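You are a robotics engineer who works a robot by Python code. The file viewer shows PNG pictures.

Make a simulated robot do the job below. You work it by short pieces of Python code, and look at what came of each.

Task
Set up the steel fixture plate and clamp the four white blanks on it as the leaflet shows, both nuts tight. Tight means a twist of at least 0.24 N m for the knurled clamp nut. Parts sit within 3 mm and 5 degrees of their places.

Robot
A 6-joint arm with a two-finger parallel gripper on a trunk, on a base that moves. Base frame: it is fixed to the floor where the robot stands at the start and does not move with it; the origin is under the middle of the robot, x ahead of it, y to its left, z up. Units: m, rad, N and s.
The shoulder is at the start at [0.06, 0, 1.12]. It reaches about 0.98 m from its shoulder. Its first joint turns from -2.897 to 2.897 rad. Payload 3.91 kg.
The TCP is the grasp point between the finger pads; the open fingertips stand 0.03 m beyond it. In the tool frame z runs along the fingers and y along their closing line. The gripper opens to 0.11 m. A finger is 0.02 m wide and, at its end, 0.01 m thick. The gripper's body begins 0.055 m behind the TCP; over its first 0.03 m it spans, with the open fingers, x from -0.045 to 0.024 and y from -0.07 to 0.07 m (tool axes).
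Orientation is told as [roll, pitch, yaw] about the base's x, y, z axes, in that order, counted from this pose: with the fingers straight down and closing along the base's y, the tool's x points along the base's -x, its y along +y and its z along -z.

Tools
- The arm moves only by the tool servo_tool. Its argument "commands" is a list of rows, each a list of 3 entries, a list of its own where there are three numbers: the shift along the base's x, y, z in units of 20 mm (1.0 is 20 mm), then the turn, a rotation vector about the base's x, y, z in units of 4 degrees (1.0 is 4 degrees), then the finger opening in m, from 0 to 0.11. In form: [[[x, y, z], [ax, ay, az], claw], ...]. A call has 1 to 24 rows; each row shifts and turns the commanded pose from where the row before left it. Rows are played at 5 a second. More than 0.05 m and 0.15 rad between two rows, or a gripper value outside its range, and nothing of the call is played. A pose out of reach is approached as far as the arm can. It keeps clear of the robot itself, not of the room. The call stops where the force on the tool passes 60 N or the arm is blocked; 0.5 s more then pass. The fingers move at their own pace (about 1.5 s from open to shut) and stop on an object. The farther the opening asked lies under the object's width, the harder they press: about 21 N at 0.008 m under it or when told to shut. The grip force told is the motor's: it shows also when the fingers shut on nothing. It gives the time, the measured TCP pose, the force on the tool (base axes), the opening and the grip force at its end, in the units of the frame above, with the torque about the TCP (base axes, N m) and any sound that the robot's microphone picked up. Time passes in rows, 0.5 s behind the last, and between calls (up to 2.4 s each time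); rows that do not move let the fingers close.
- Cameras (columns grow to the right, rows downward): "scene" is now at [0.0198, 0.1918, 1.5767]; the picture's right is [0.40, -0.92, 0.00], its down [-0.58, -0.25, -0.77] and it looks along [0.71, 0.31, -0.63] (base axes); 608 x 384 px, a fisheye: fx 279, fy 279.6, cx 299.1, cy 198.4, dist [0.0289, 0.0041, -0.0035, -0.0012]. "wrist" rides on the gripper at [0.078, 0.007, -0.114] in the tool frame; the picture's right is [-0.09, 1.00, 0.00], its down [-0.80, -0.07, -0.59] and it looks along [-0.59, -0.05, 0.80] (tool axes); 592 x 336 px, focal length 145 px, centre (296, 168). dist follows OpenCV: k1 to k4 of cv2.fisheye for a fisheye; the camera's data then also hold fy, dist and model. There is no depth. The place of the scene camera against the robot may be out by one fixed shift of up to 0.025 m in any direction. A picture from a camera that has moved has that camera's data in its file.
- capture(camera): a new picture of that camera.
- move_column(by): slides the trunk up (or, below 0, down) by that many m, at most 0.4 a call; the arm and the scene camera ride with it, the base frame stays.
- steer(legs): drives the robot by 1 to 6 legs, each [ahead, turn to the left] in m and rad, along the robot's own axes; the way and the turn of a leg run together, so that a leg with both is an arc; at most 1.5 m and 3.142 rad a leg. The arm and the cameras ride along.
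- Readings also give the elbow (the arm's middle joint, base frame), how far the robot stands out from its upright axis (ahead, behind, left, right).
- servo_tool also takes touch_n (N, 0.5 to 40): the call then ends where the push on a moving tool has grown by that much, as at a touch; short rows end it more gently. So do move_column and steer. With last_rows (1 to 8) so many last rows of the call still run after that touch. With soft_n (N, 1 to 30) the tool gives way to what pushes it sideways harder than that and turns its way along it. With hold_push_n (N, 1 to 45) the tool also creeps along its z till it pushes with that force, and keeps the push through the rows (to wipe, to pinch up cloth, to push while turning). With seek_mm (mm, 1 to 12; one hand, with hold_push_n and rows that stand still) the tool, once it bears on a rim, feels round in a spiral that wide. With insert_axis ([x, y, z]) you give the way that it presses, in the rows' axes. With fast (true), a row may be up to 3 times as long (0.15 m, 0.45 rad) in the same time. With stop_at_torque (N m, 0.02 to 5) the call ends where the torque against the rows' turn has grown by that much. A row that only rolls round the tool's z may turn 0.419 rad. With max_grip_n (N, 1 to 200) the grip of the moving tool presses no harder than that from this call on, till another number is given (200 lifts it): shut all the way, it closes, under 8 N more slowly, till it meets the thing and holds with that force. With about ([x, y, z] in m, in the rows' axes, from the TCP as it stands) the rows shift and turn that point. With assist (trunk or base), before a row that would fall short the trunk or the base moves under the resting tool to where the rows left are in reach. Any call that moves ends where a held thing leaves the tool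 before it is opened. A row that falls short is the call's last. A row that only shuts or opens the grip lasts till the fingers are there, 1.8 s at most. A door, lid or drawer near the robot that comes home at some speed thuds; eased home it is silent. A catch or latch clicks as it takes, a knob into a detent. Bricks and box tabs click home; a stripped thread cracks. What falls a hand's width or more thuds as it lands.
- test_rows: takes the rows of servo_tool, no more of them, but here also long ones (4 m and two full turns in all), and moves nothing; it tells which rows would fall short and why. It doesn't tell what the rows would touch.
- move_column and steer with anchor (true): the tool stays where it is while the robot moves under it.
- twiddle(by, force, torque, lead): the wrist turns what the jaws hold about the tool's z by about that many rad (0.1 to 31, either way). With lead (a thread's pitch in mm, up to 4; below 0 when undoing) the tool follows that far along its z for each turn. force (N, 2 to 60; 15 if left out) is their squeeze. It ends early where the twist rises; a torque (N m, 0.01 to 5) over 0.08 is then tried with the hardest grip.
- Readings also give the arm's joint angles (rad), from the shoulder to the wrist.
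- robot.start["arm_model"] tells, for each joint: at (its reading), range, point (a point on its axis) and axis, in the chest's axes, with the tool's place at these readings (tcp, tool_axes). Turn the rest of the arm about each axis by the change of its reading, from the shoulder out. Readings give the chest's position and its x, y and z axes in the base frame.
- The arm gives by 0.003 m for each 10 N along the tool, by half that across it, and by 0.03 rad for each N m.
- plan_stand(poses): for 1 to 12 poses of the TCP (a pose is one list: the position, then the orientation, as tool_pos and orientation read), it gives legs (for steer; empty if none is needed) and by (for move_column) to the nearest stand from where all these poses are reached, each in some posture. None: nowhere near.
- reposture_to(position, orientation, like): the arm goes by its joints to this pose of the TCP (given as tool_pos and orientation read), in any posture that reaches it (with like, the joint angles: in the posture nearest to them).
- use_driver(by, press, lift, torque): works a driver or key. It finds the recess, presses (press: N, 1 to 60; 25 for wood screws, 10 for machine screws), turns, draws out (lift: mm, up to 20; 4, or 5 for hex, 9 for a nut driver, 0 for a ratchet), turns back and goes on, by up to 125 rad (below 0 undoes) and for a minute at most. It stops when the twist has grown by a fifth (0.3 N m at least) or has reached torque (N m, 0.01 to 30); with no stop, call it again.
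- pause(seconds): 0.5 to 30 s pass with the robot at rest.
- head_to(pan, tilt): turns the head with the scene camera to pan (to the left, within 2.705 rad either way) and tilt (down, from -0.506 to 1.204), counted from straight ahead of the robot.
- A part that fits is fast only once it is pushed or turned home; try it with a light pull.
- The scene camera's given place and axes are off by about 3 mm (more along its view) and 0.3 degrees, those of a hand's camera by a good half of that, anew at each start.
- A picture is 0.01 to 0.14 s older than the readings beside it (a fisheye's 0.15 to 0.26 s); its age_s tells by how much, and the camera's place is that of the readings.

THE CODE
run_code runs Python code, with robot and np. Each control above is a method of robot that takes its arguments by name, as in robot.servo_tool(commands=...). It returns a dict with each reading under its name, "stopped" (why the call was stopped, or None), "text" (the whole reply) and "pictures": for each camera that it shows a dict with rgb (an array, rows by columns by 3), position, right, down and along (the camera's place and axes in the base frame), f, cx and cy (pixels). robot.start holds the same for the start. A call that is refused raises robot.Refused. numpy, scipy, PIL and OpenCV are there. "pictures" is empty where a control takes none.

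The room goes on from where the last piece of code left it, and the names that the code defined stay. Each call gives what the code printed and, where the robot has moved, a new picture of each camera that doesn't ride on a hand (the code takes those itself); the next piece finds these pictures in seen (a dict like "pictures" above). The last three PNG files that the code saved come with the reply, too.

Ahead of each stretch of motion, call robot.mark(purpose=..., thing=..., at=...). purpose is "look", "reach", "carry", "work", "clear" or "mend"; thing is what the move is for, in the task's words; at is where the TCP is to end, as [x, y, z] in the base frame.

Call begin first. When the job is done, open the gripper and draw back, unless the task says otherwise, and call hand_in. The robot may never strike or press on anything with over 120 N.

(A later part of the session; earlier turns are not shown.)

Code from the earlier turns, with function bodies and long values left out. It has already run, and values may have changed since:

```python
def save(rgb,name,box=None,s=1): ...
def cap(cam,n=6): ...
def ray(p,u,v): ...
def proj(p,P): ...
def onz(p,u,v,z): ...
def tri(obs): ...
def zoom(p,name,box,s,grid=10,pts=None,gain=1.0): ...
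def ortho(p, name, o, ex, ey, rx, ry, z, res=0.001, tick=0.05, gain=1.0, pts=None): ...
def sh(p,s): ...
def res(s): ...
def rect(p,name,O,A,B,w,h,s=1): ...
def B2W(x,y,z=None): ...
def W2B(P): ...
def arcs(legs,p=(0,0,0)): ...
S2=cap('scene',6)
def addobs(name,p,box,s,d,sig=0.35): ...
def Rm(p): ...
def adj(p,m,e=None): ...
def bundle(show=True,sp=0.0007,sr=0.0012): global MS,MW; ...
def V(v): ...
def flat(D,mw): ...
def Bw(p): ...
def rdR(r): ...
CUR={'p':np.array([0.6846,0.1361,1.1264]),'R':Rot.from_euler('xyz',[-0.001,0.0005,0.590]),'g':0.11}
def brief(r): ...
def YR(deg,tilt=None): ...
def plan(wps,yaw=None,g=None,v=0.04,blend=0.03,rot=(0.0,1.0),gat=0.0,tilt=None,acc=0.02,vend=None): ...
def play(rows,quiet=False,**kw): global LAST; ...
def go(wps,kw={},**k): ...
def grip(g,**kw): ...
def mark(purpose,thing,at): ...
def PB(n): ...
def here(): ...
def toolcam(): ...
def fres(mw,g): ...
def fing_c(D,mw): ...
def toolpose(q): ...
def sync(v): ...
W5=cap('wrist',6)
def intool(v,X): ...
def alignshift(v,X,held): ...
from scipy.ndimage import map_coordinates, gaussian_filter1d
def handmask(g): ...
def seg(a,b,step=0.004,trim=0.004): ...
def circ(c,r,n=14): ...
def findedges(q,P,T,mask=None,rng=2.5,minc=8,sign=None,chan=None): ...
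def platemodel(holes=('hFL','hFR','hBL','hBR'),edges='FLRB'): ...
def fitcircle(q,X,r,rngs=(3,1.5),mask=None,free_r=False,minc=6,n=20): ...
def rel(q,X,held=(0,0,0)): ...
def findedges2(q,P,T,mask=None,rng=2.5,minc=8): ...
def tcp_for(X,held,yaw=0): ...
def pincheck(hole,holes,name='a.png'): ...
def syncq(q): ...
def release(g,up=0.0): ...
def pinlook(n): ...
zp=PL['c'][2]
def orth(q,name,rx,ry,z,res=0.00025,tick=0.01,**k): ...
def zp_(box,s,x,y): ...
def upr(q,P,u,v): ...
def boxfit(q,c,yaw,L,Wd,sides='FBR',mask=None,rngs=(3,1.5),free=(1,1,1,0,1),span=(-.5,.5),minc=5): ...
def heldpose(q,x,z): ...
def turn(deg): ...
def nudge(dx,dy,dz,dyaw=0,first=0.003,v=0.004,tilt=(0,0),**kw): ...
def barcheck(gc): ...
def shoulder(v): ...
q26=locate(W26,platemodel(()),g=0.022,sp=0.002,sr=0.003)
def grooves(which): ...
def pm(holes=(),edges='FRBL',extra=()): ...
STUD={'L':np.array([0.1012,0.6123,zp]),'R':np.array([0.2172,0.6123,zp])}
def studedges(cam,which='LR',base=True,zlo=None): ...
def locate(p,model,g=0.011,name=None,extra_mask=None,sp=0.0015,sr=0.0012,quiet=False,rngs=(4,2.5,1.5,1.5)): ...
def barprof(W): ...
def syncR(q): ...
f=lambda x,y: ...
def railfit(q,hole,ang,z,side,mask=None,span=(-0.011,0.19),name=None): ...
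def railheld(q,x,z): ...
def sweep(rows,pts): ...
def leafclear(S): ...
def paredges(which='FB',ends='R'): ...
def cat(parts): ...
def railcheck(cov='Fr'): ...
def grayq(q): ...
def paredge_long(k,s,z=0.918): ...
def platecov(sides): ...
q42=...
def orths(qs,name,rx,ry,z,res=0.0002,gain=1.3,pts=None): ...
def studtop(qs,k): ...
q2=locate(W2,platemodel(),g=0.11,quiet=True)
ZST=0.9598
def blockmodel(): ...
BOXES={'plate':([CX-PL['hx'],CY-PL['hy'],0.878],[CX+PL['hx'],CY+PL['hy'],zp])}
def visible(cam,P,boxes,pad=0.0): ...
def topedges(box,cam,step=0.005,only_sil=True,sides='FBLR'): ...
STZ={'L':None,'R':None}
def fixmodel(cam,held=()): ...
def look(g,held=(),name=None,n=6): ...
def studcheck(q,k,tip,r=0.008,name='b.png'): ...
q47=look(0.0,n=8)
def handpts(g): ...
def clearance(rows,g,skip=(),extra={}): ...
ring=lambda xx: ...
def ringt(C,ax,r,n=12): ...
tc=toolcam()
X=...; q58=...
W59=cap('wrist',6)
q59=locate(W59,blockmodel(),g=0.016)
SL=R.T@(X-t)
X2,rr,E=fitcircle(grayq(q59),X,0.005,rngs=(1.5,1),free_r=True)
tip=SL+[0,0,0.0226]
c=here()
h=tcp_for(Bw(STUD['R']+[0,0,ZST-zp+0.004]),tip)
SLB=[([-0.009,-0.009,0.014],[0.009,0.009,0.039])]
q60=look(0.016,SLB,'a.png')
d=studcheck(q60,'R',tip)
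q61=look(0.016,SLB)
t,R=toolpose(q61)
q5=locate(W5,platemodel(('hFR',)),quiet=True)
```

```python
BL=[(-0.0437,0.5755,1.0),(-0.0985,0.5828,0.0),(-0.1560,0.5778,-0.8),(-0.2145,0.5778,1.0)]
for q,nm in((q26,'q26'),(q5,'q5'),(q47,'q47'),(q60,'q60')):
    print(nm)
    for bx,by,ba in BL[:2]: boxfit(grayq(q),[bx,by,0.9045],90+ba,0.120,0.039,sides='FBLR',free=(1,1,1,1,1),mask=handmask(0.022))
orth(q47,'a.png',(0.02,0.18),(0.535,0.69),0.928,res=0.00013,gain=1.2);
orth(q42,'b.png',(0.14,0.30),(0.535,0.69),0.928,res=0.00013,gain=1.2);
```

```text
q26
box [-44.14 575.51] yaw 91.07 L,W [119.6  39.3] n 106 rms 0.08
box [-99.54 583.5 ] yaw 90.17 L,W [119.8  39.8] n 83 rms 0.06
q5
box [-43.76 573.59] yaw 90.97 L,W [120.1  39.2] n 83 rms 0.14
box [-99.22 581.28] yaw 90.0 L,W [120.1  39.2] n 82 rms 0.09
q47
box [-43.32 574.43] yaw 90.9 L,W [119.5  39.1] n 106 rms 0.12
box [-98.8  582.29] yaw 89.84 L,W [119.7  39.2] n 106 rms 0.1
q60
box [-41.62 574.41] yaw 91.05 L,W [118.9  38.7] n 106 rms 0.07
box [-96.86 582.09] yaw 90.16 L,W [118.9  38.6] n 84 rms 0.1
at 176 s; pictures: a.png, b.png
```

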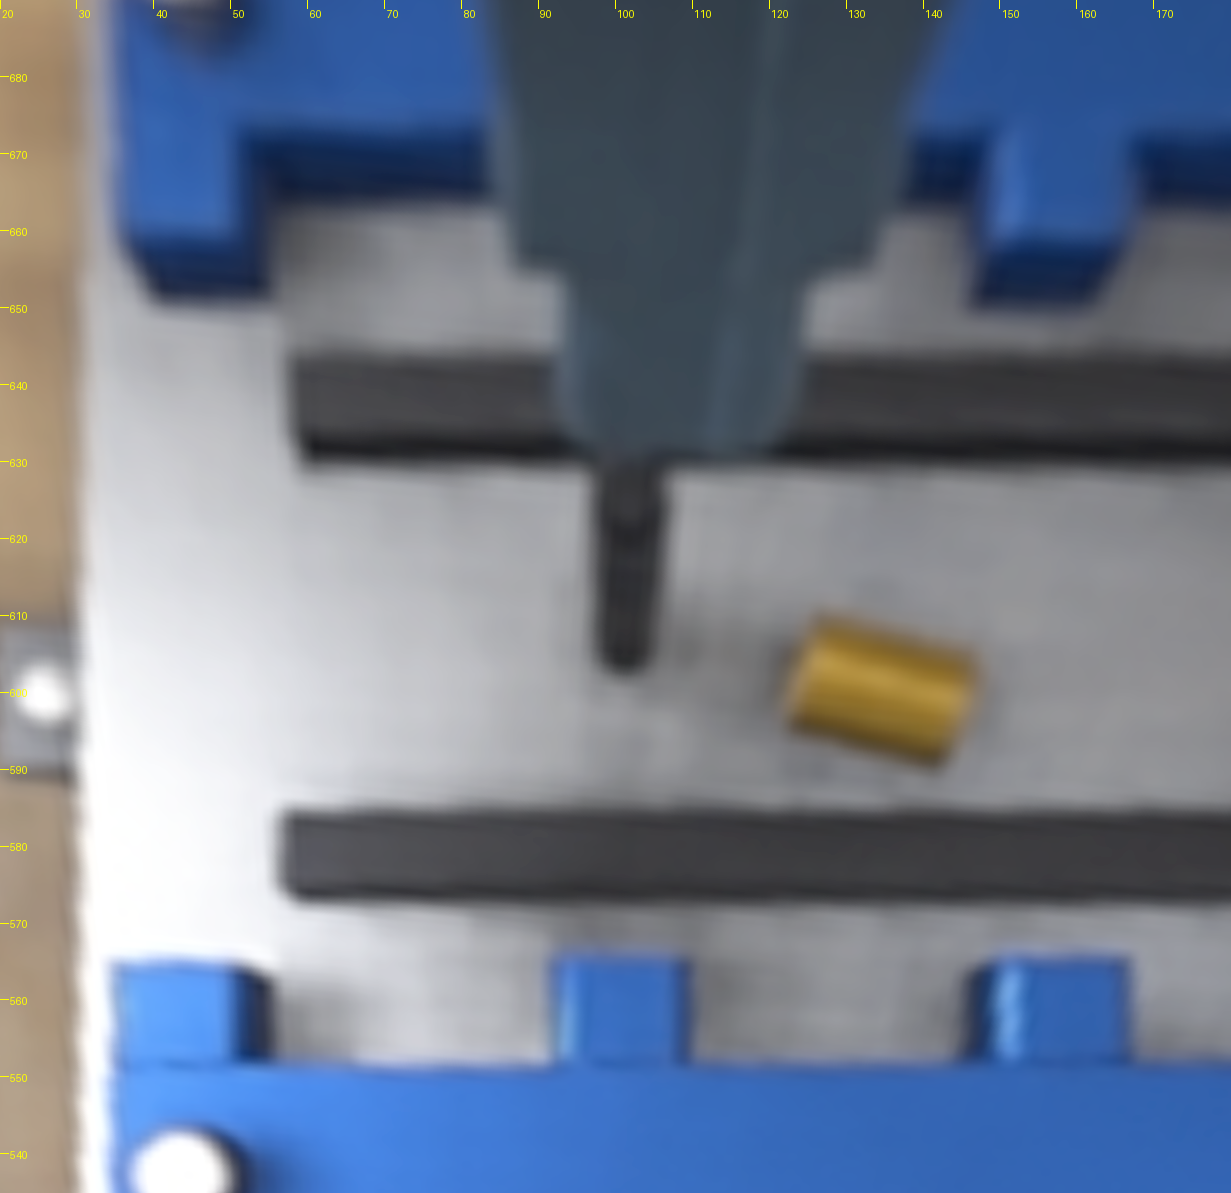

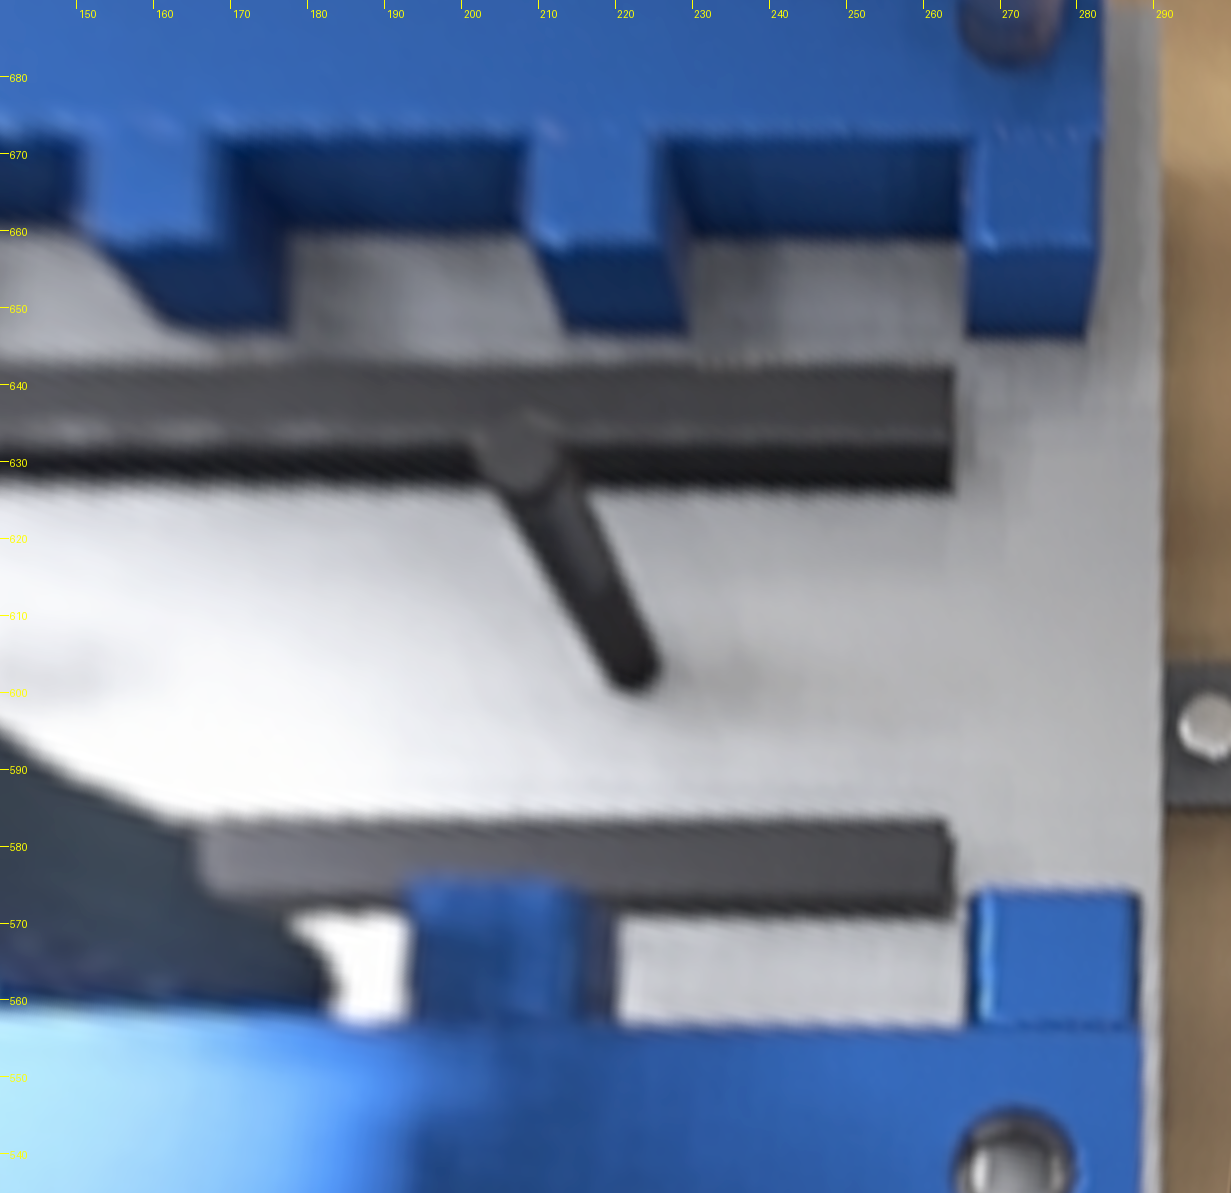

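```python
import inspect
print(CUR); 
for k,v in BOXES.items(): print(k,np.round(np.array(v)*1000,1).tolist())
print(BL); print(STZ)
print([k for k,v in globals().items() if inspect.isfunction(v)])
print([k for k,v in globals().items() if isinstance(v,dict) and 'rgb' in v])
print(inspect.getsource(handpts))
```

```text
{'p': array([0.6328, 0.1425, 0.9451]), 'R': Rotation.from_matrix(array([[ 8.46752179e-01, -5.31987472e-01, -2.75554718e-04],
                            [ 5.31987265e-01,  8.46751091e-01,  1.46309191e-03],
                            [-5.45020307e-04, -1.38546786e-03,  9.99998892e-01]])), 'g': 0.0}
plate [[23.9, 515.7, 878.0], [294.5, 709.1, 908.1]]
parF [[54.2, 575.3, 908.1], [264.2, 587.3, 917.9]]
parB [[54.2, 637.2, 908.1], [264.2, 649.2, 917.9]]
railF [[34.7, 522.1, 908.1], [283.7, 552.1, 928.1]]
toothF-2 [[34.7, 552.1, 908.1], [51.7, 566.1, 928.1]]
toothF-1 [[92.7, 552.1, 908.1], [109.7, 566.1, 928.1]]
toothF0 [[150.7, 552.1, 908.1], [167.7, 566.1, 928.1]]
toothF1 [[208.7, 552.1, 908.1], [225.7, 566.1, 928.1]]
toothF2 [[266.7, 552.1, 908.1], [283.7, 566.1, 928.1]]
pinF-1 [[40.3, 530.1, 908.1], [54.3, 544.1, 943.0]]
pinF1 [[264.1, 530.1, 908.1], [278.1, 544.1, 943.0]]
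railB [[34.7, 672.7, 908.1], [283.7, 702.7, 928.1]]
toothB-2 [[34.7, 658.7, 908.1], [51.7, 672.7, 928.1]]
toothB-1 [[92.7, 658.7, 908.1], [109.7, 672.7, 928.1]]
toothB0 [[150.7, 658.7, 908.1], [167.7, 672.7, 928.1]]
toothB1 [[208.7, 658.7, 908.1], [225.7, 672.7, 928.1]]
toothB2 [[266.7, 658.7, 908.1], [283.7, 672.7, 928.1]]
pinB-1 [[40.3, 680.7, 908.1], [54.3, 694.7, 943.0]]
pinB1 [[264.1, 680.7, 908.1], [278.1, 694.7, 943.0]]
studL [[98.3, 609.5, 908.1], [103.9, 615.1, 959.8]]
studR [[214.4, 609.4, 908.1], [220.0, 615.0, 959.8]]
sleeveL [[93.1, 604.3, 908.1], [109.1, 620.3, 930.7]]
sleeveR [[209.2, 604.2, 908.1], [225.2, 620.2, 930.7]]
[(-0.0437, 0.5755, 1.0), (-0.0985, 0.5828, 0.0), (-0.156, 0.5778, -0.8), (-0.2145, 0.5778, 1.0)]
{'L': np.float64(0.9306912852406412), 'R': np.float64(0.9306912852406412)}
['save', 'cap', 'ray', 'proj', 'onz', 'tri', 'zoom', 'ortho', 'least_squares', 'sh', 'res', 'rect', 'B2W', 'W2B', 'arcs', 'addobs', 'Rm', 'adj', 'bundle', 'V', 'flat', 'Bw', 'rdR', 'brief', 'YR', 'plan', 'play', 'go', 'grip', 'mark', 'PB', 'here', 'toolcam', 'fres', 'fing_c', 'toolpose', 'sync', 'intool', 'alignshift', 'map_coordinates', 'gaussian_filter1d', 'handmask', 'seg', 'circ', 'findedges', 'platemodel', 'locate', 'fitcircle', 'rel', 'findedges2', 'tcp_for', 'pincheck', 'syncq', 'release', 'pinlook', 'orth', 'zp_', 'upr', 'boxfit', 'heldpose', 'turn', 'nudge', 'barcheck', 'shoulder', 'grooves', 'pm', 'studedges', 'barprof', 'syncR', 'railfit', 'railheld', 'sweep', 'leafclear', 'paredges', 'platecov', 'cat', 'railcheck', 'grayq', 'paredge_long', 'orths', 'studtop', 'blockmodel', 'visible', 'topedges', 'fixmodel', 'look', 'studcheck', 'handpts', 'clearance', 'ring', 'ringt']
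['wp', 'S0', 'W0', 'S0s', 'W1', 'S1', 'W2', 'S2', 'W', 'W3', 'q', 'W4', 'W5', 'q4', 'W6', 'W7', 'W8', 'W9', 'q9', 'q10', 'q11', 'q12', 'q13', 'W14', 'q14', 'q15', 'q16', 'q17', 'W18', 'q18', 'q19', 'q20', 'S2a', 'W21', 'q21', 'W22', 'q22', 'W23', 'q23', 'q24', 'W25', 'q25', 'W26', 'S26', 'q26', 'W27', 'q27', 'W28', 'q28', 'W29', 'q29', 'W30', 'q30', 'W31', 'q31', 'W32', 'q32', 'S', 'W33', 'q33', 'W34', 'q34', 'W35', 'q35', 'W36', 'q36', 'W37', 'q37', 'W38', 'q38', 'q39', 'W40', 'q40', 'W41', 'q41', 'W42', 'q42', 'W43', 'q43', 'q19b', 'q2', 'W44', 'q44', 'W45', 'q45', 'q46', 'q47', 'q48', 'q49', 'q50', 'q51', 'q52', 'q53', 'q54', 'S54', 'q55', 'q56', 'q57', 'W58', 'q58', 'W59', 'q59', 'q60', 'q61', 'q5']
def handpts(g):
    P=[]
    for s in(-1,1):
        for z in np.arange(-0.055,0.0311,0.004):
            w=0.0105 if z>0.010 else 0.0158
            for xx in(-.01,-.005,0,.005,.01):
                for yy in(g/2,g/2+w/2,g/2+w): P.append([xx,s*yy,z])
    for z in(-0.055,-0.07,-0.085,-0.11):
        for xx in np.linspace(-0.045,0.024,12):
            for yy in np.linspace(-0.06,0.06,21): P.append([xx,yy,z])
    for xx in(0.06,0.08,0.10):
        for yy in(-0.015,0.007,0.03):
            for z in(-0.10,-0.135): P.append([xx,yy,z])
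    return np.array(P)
at 176 s; pictures: none, as the robot has not moved
```

```python
S62=cap('scene',6); W62=cap('wrist',4)
zoom(S62,'a.png',(0,0,608,384),2,50)
zoom(W62,'b.png',(0,0,592,336),2,50)
for k in ['S0','S0s','S1','S2','S2a','S26','S54']:
    print(k,np.round(W2B(globals()[k]['position']),3),np.round(proj(globals()[k],Bw([-0.04,0.86,1.0]))))
```

```text
S0 [-0.152  0.119  1.577] [299. 190.]
S0s [-0.131  0.133  1.574] [293. 193.]
S1 [-0.03   0.176  1.577] [389. 215.]
S2 [-0.029  0.176  1.507] [393. 198.]
S2a [-0.026  0.183  1.525] [391. 204.]
S26 [-0.01   0.124  1.507] [505. 238.]
S54 [-0.009  0.123  1.507] [505. 238.]
at 176 s; pictures: a.png, b.png
```

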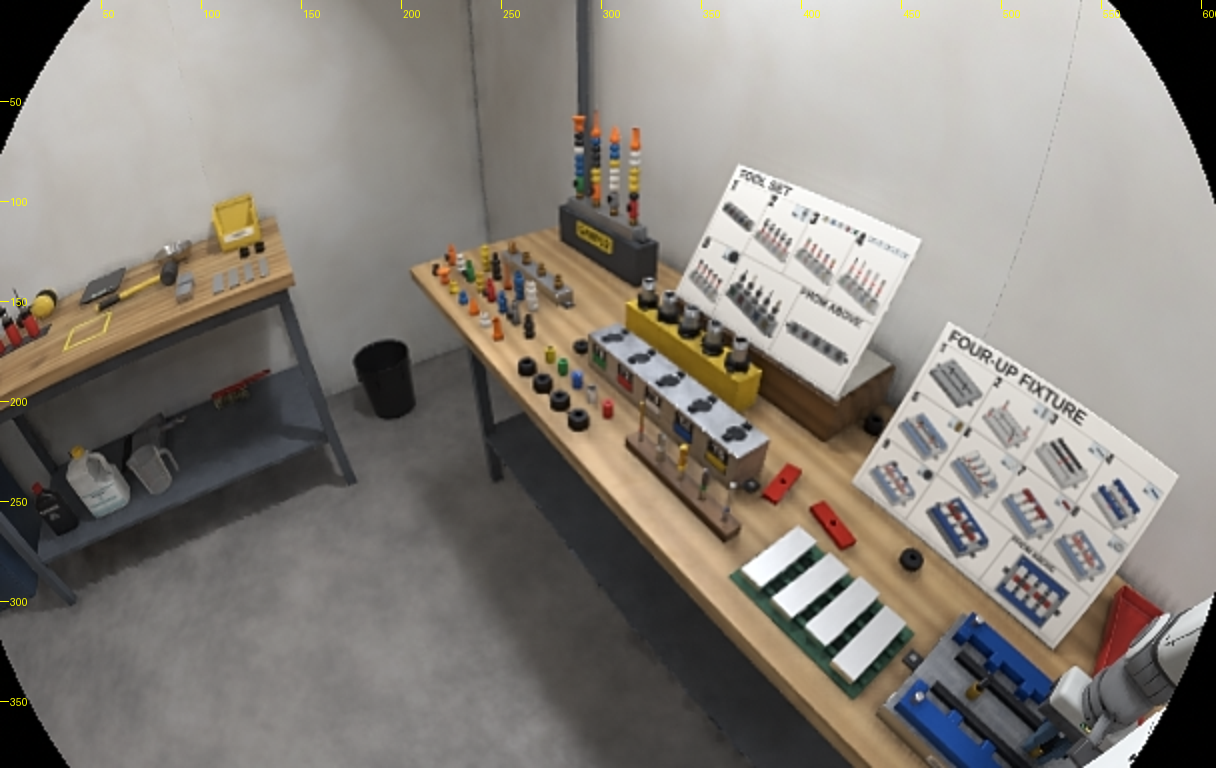

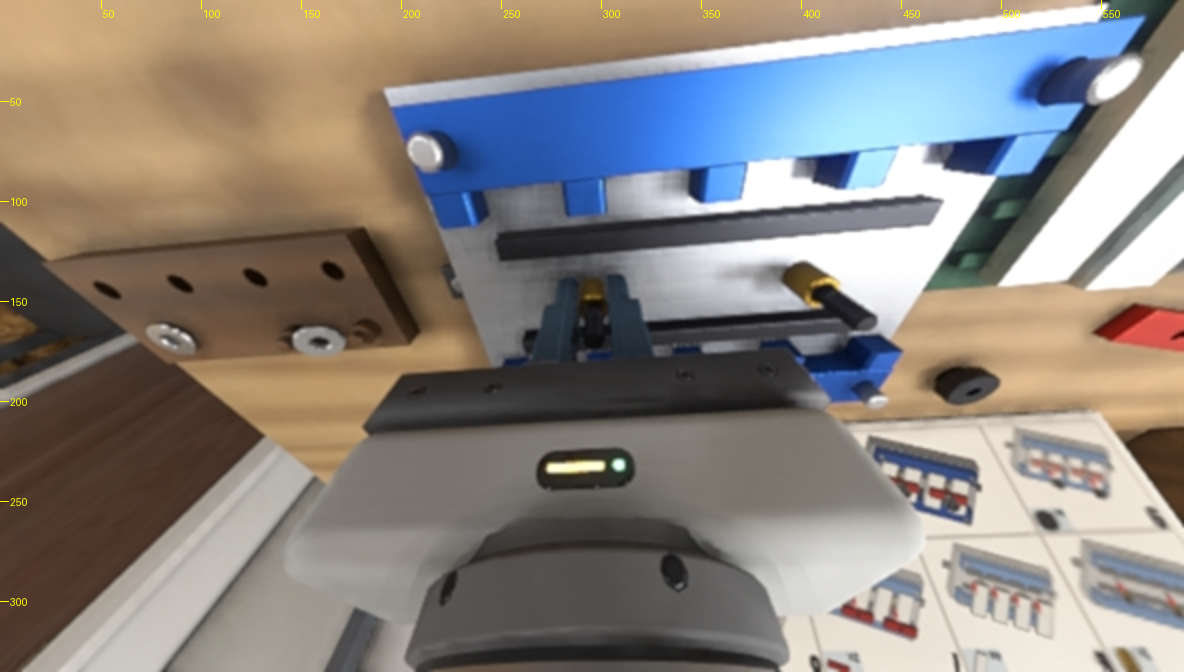

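```python
zoom(S2,'a.png',(320,140,470,280),8,0)
zoom(S62,'b.png',(245,140,345,230),11,10,gain=1.4)
zoom(S62,'c.png',(350,195,480,300),9,10,gain=1.4)
```

```text
at 176 s; pictures: a.png, b.png, c.png
```

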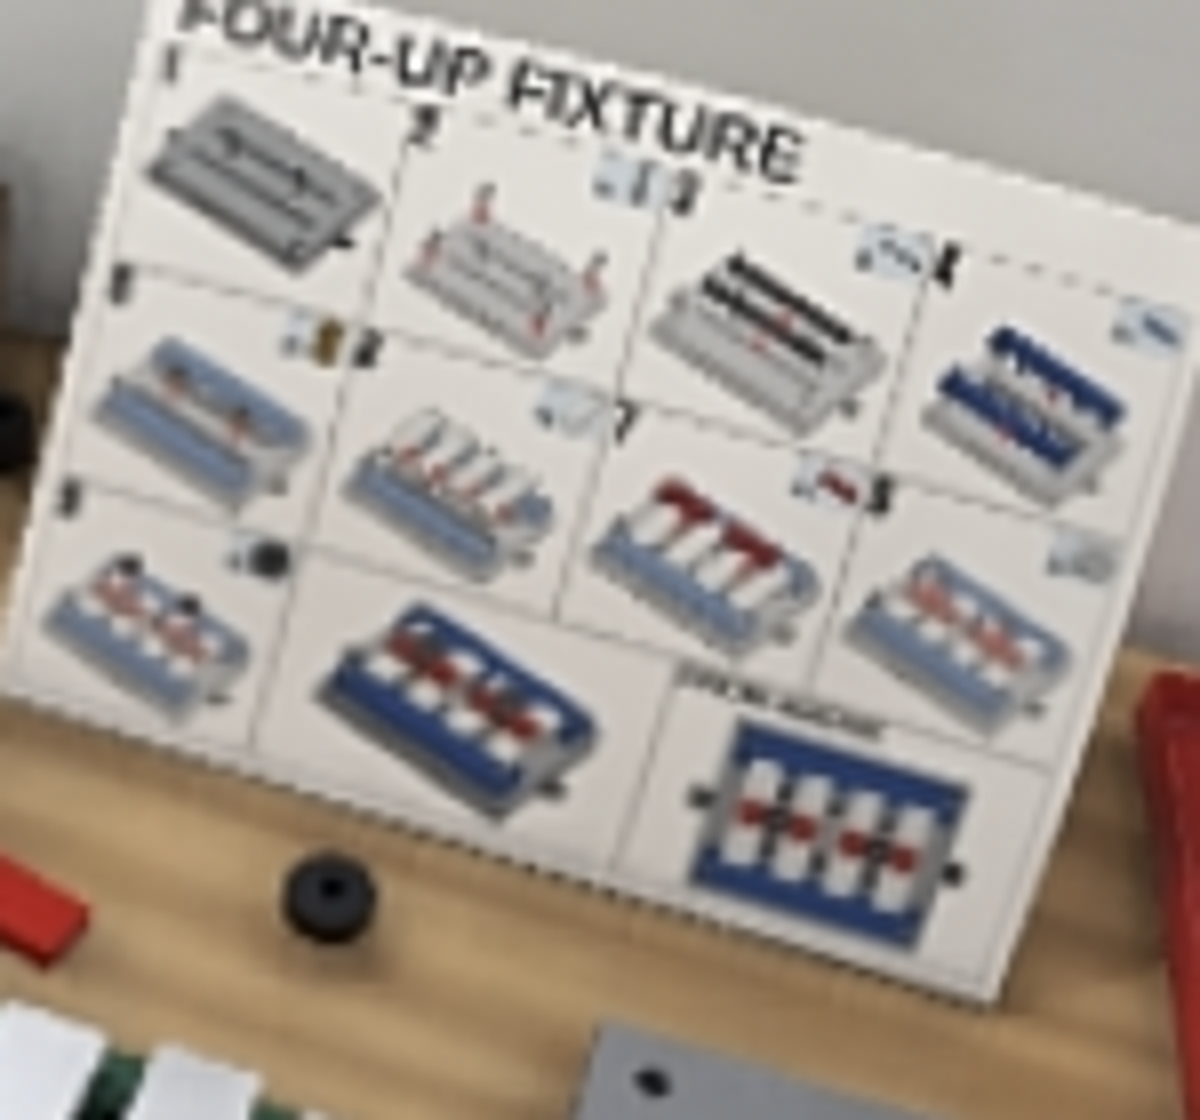

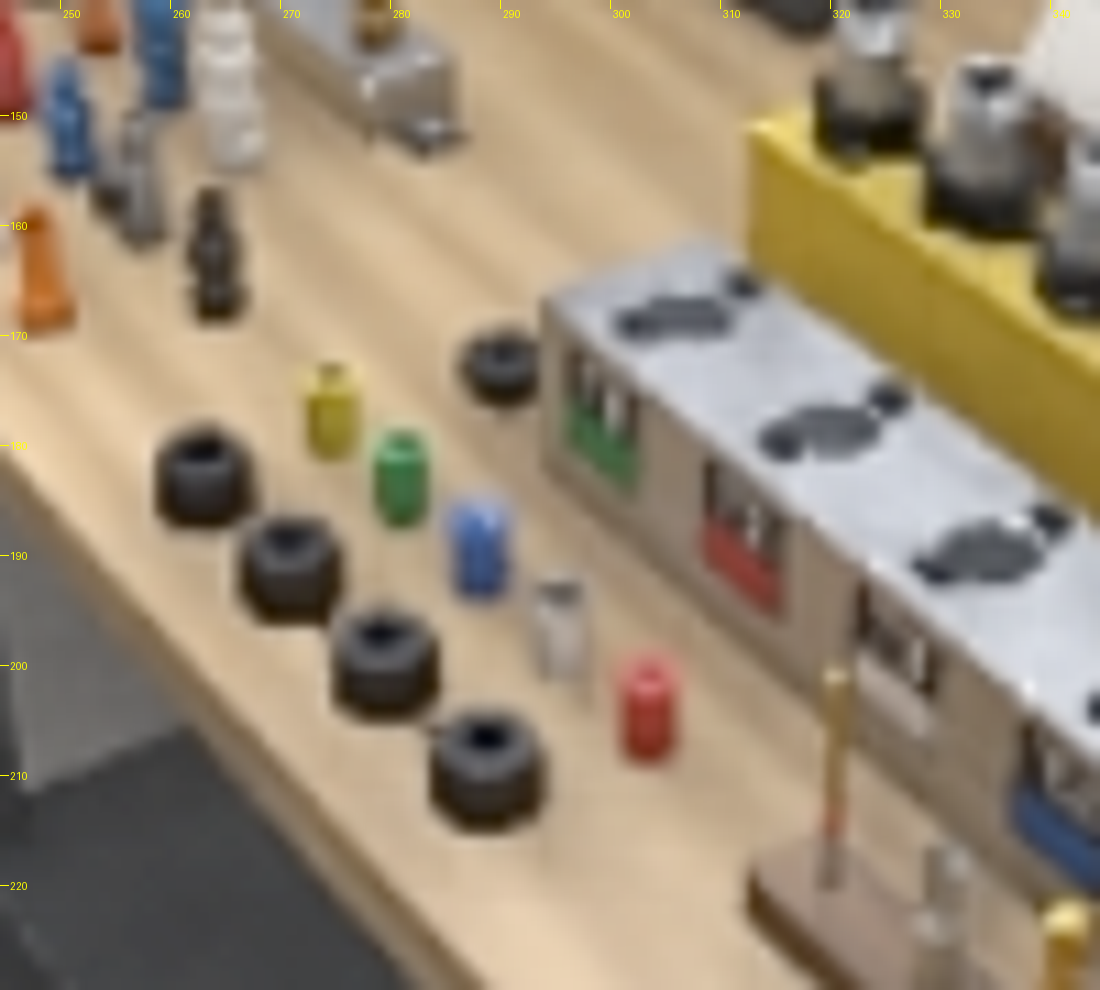

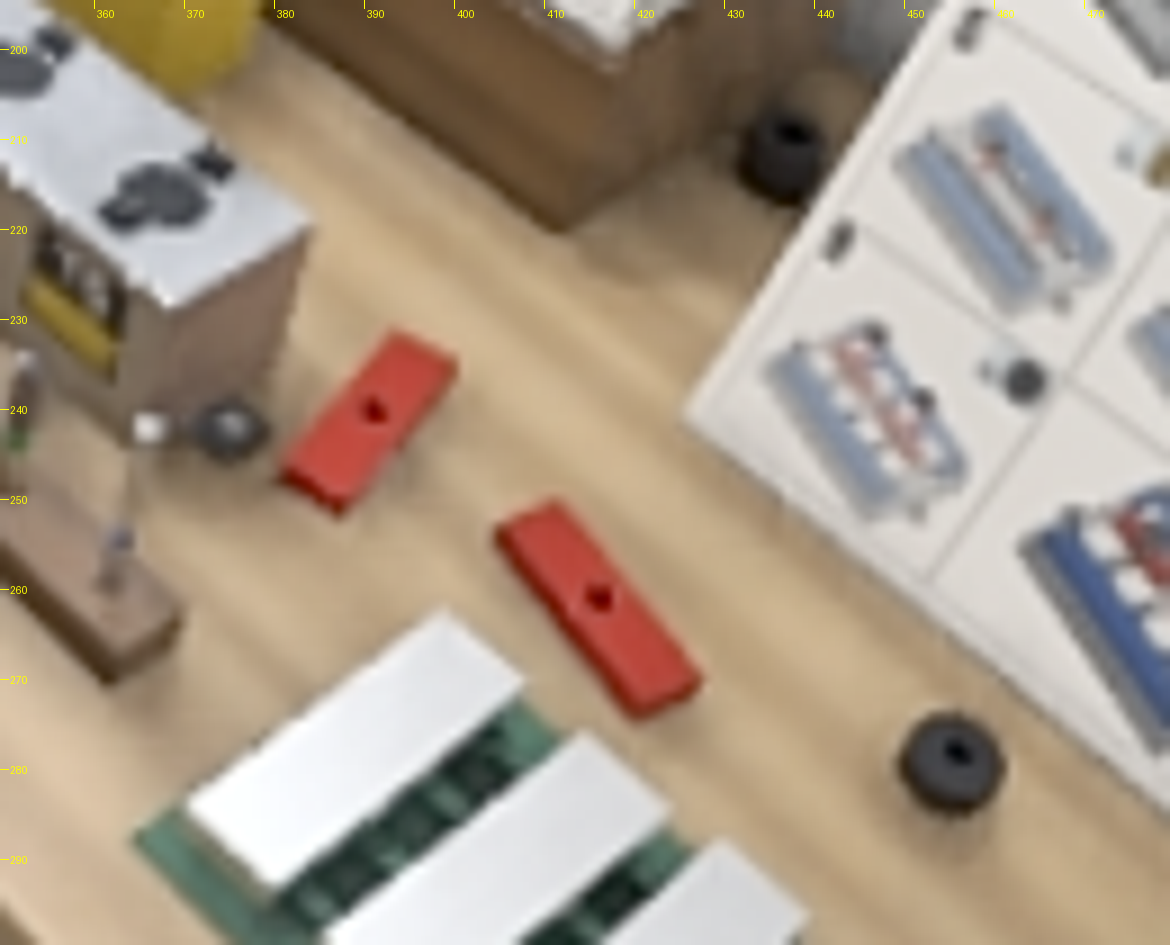

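```python
syncq(q61); syncR(q61); print(np.round(here()*1000,1))
h=here()
mark('clear','brass sleeve',[h[0],h[1],1.0])
release(0.027)
mark('reach','white blank',[-0.0432,0.5525,0.944])
rows=plan([[h[0],h[1],1.018],[-0.0432,0.5525,1.012],[-0.0432,0.5525,0.944]],yaw=0.8,g=0.046,gat=0.25,v=0.04,blend=0.03)
c=clearance(rows,0.027,skip=('sleeveR',)); c2=clearance(rows[4:],0.046) if False else 0
print(len(rows))
if c>0.002:
    play(rows)
    q62=look(0.046,name='a.png')
    x,E=boxfit(grayq(q62),[-0.0436,0.5745,0.9045],91,0.120,0.039,sides='FBL',mask=handmask(0.046))
    zoom(q62,'b.png',(200,40,400,200),6,10,pts=E)
```

```text
[217.3 610.9 945.4]
{'studR': 9.0, 'plate': 11.5, 'parF': 13.6, 'parB': 16.4, 'studL': 28.3} lowest 915.0 leaflet 191
12
t 179.4 stop: None | tcp B [-43.3 552.3 943.3] cmd [-43.2 552.5 944. ] rpy [0.34 0.06 0.71] F(B) [ 0.  -0.5 -0.2] T(B) [ 0.03  0.03 -0.01] w 0.0461 gf 0.0
   > joints allow a turn about the tool's z of: [2.443, -3.491]
edges 179 rms px 0.27 corr [ 0.7 -0.4 -0.7 -0.3 -0.2 -0.  -0. ] tool [-42.1 553.4 943.8] [0.28 0.05 0.51]
box [-43.76 574.25] yaw 90.82 L,W [120.   38.5] n 59 rms 0.08
at 179 s; pictures: scene, a.png, b.png
```

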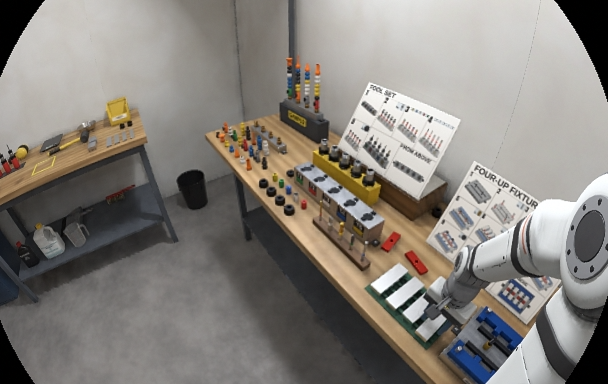

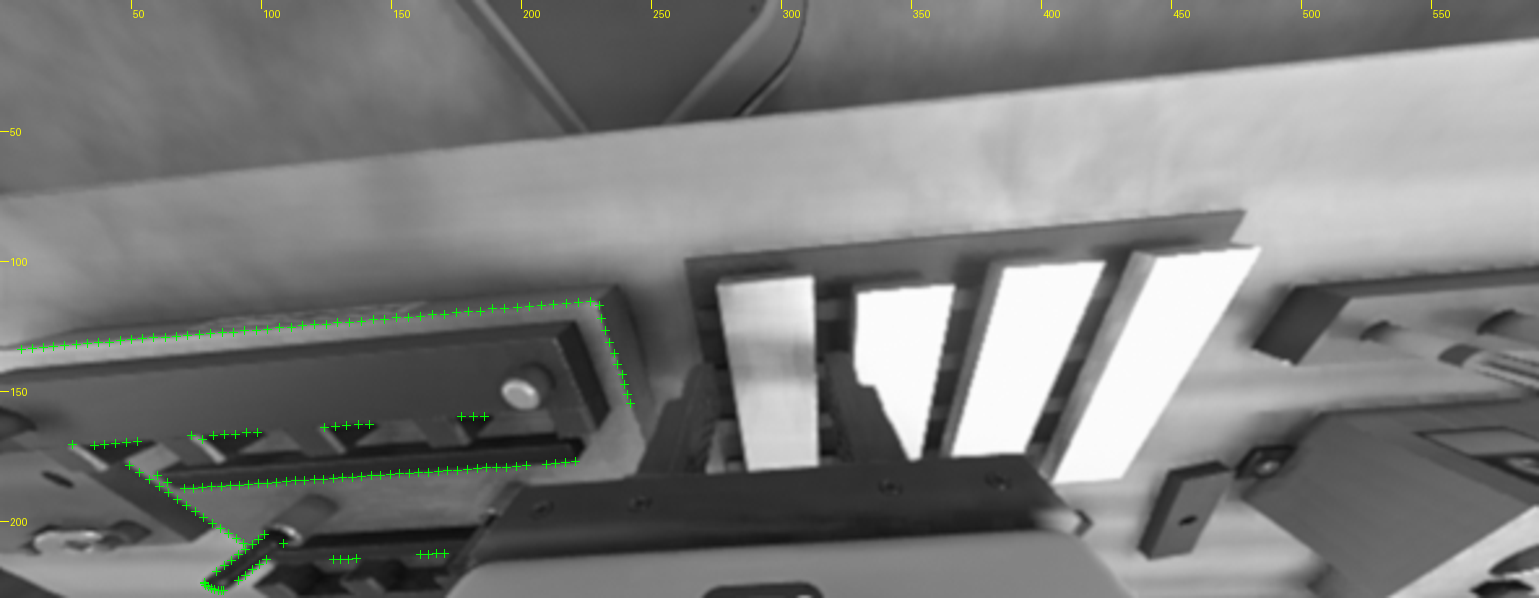

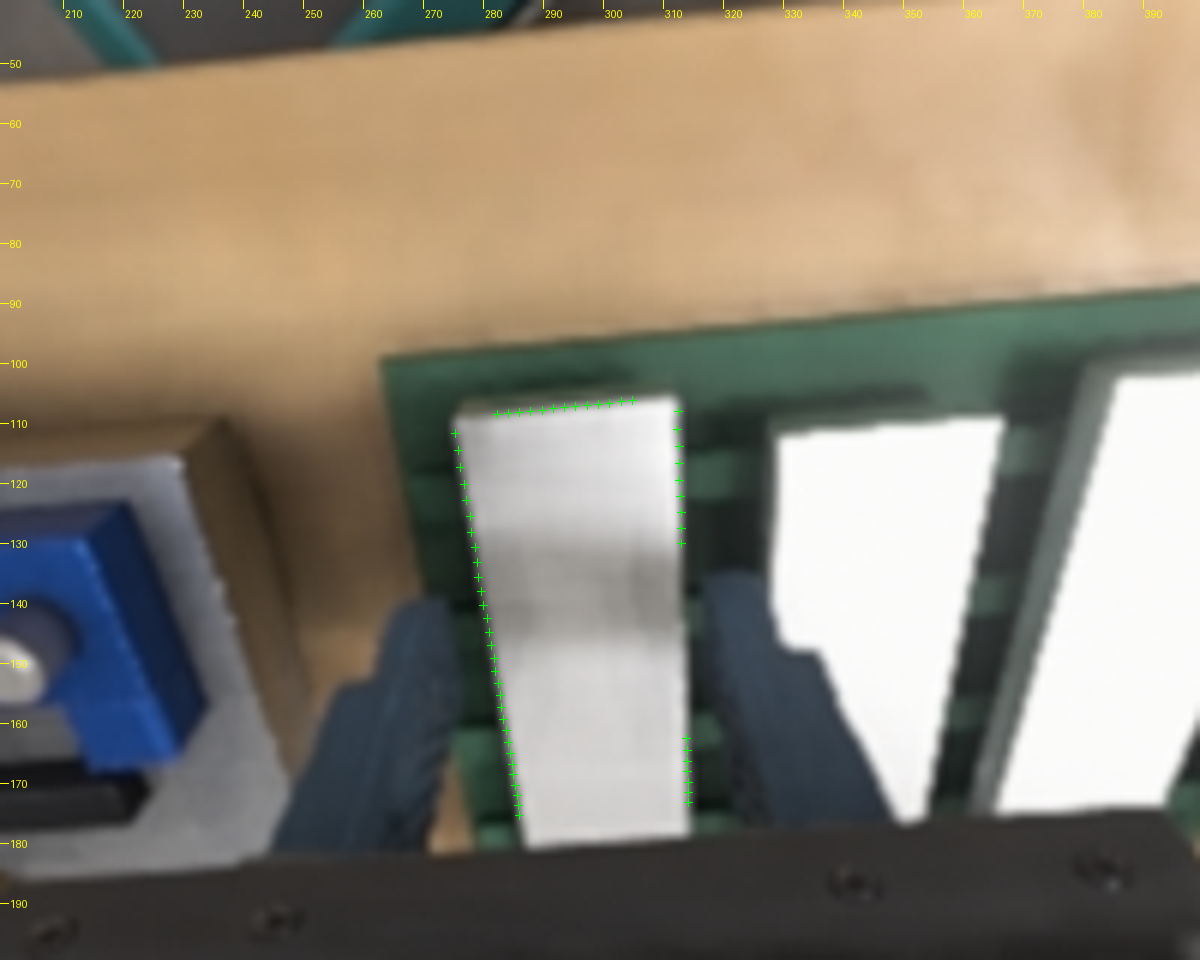

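```python
gq=grayq(q62); BF=[]
for (bx,by,a) in BL:
    x,E=boxfit(gq,[bx,by,0.9045],90+a,0.120,0.039,sides='FBL',mask=handmask(0.046)); BF.append(x)
zoom(q62,'a.png',(360,85,490,200),9,10,gain=1.0)
# profile across the side of blanks 3 and 4
for i in (2,3):
    x=BF[i]; u=np.array([np.cos(x[2]),np.sin(x[2])]); v=np.array([-u[1],u[0]])
    zs=np.arange(0.880,0.9101,0.001); pr=[]
    for z in zs:
        P=np.array([Bw([*(x[:2]+a*u-v*0.019),z]) for a in np.linspace(-0.05,0.03,40)]); uv=proj(q62,P)
        pr.append([map_coordinates(q62['rgb'][...,c].astype(float),[uv[:,1],uv[:,0]],order=1).mean() for c in range(3)])
    print(i,[(int(round(z*1000)),int(p[0])) for z,p in zip(zs,pr)])
```

```text
box [-43.76 574.25] yaw 90.82 L,W [120.   38.5] n 59 rms 0.08
box [-98.89 581.72] yaw 90.04 L,W [120.   38.4] n 43 rms 0.14
box [-154.01  577.42] yaw 89.05 L,W [120.   38.5] n 71 rms 0.08
box [-213.38  577.6 ] yaw 90.93 L,W [120.   38.2] n 89 rms 0.07
2 [(880, 55), (881, 53), (882, 52), (883, 51), (884, 51), (885, 50), (886, 49), (887, 48), (888, 49), (889, 51), (890, 56), (891, 64), (892, 73), (893, 83), (894, 92), (895, 97), (896, 100), (897, 101), (898, 101), (899, 101), (900, 102), (901, 107), (902, 121), (903, 144), (904, 174), (905, 206), (906, 230), (907, 243), (908, 248), (909, 248), (910, 247)]
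3 [(880, 131), (881, 100), (882, 81), (883, 74), (884, 71), (885, 68), (886, 65), (887, 62), (888, 59), (889, 56), (890, 56), (891, 63), (892, 79), (893, 99), (894, 113), (895, 120), (896, 123), (897, 127), (898, 131), (899, 134), (900, 137), (901, 139), (902, 143), (903, 155), (904, 182), (905, 218), (906, 242), (907, 250), (908, 251), (909, 251), (910, 251)]
at 179 s; pictures: a.png
```

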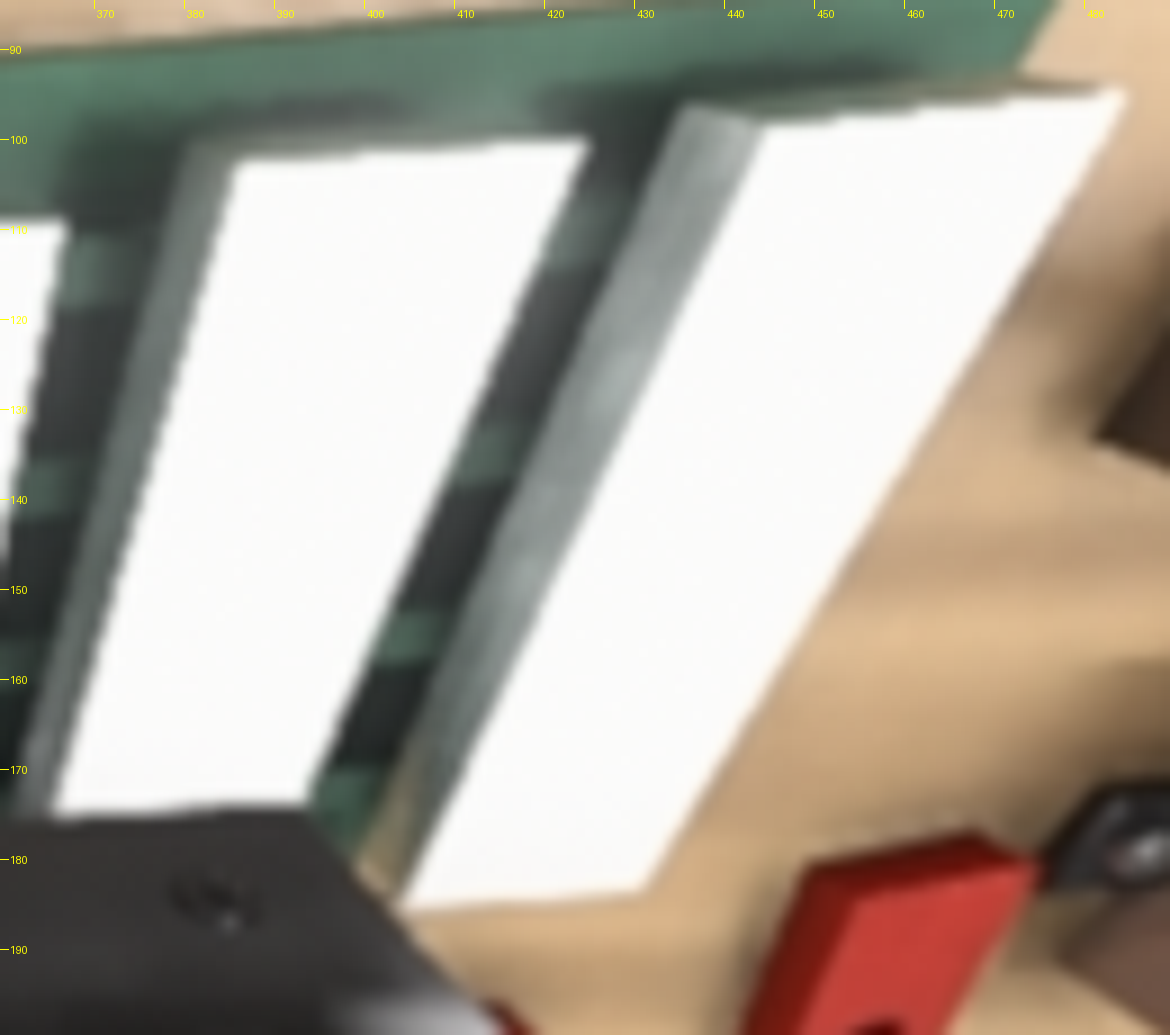

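```python
x,E=boxfit(gq,[-0.2134,0.5776,0.904],90.93,0.120,0.038,sides='FBLR',mask=handmask(0.046),free=(1,1,1,1,1))
syncq(q62); syncR(q62)
x=BF[0]; u=np.array([np.cos(x[2]),np.sin(x[2])]); gp=x[:2]-0.022*u; h=here()
print(gp,h)
mark('reach','white blank',[gp[0],gp[1],0.9253])
r=nudge(gp[0]-h[0],gp[1]-h[1],0.9253-h[2],dyaw=0.3,tilt=(-0.28,-0.05),first=0.003,v=0.005,touch_n=6)
if not r['stopped']:
    r=grip(0.0)
    q63=look(0.038,name='a.png')
    x,E=boxfit(grayq(q63),[BF[0][0],BF[0][1],0.904],90.8,0.120,0.0385,sides='FBL',mask=handmask(0.038))
    zoom(q63,'b.png',(200,40,400,200),6,10,pts=E)
```

```text
box [-213.91  577.27] yaw 90.93 L,W [119.1  38.3] n 100 rms 0.07
[-0.04344416  0.55225403] [-0.04212348  0.55338878  0.94384072]
t 180.9 stop: None | tcp B [-46.1 551.5 926.8] cmd [-43.4 552.3 925.3] rpy [0.34 0.17 1.06] F(B) [0.4 0.3 0.3] T(B) [-0.04 -0.03  0.01] w 0.0461 gf 0.1
   > joints allow a turn about the tool's z of: [2.443, -3.491]
t 181.7 stop: None | tcp B [-46.  551.7 926.3] cmd [-43.4 552.3 925.3] rpy [0.23 0.17 1.06] F(B) [ 0.4 -0.4  0.4] T(B) [-0.06 -0.01  0.  ] w 0.0376 gf 21.1
   > mean force: [0.12, -0.35, 0.28]
   > joints allow a turn about the tool's z of: [2.443, -3.491]
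edges 164 rms px 0.31 corr [ 2.  -0.6 -0.4 -0.4 -0.4 -0.6 -0.1] tool [-43.4 552.2 925.9] [0.26 0.05 1.03]
box [-43.73 574.46] yaw 90.77 L,W [120.   38.3] n 26 rms 0.11
at 182 s; pictures: scene, a.png, b.png
```

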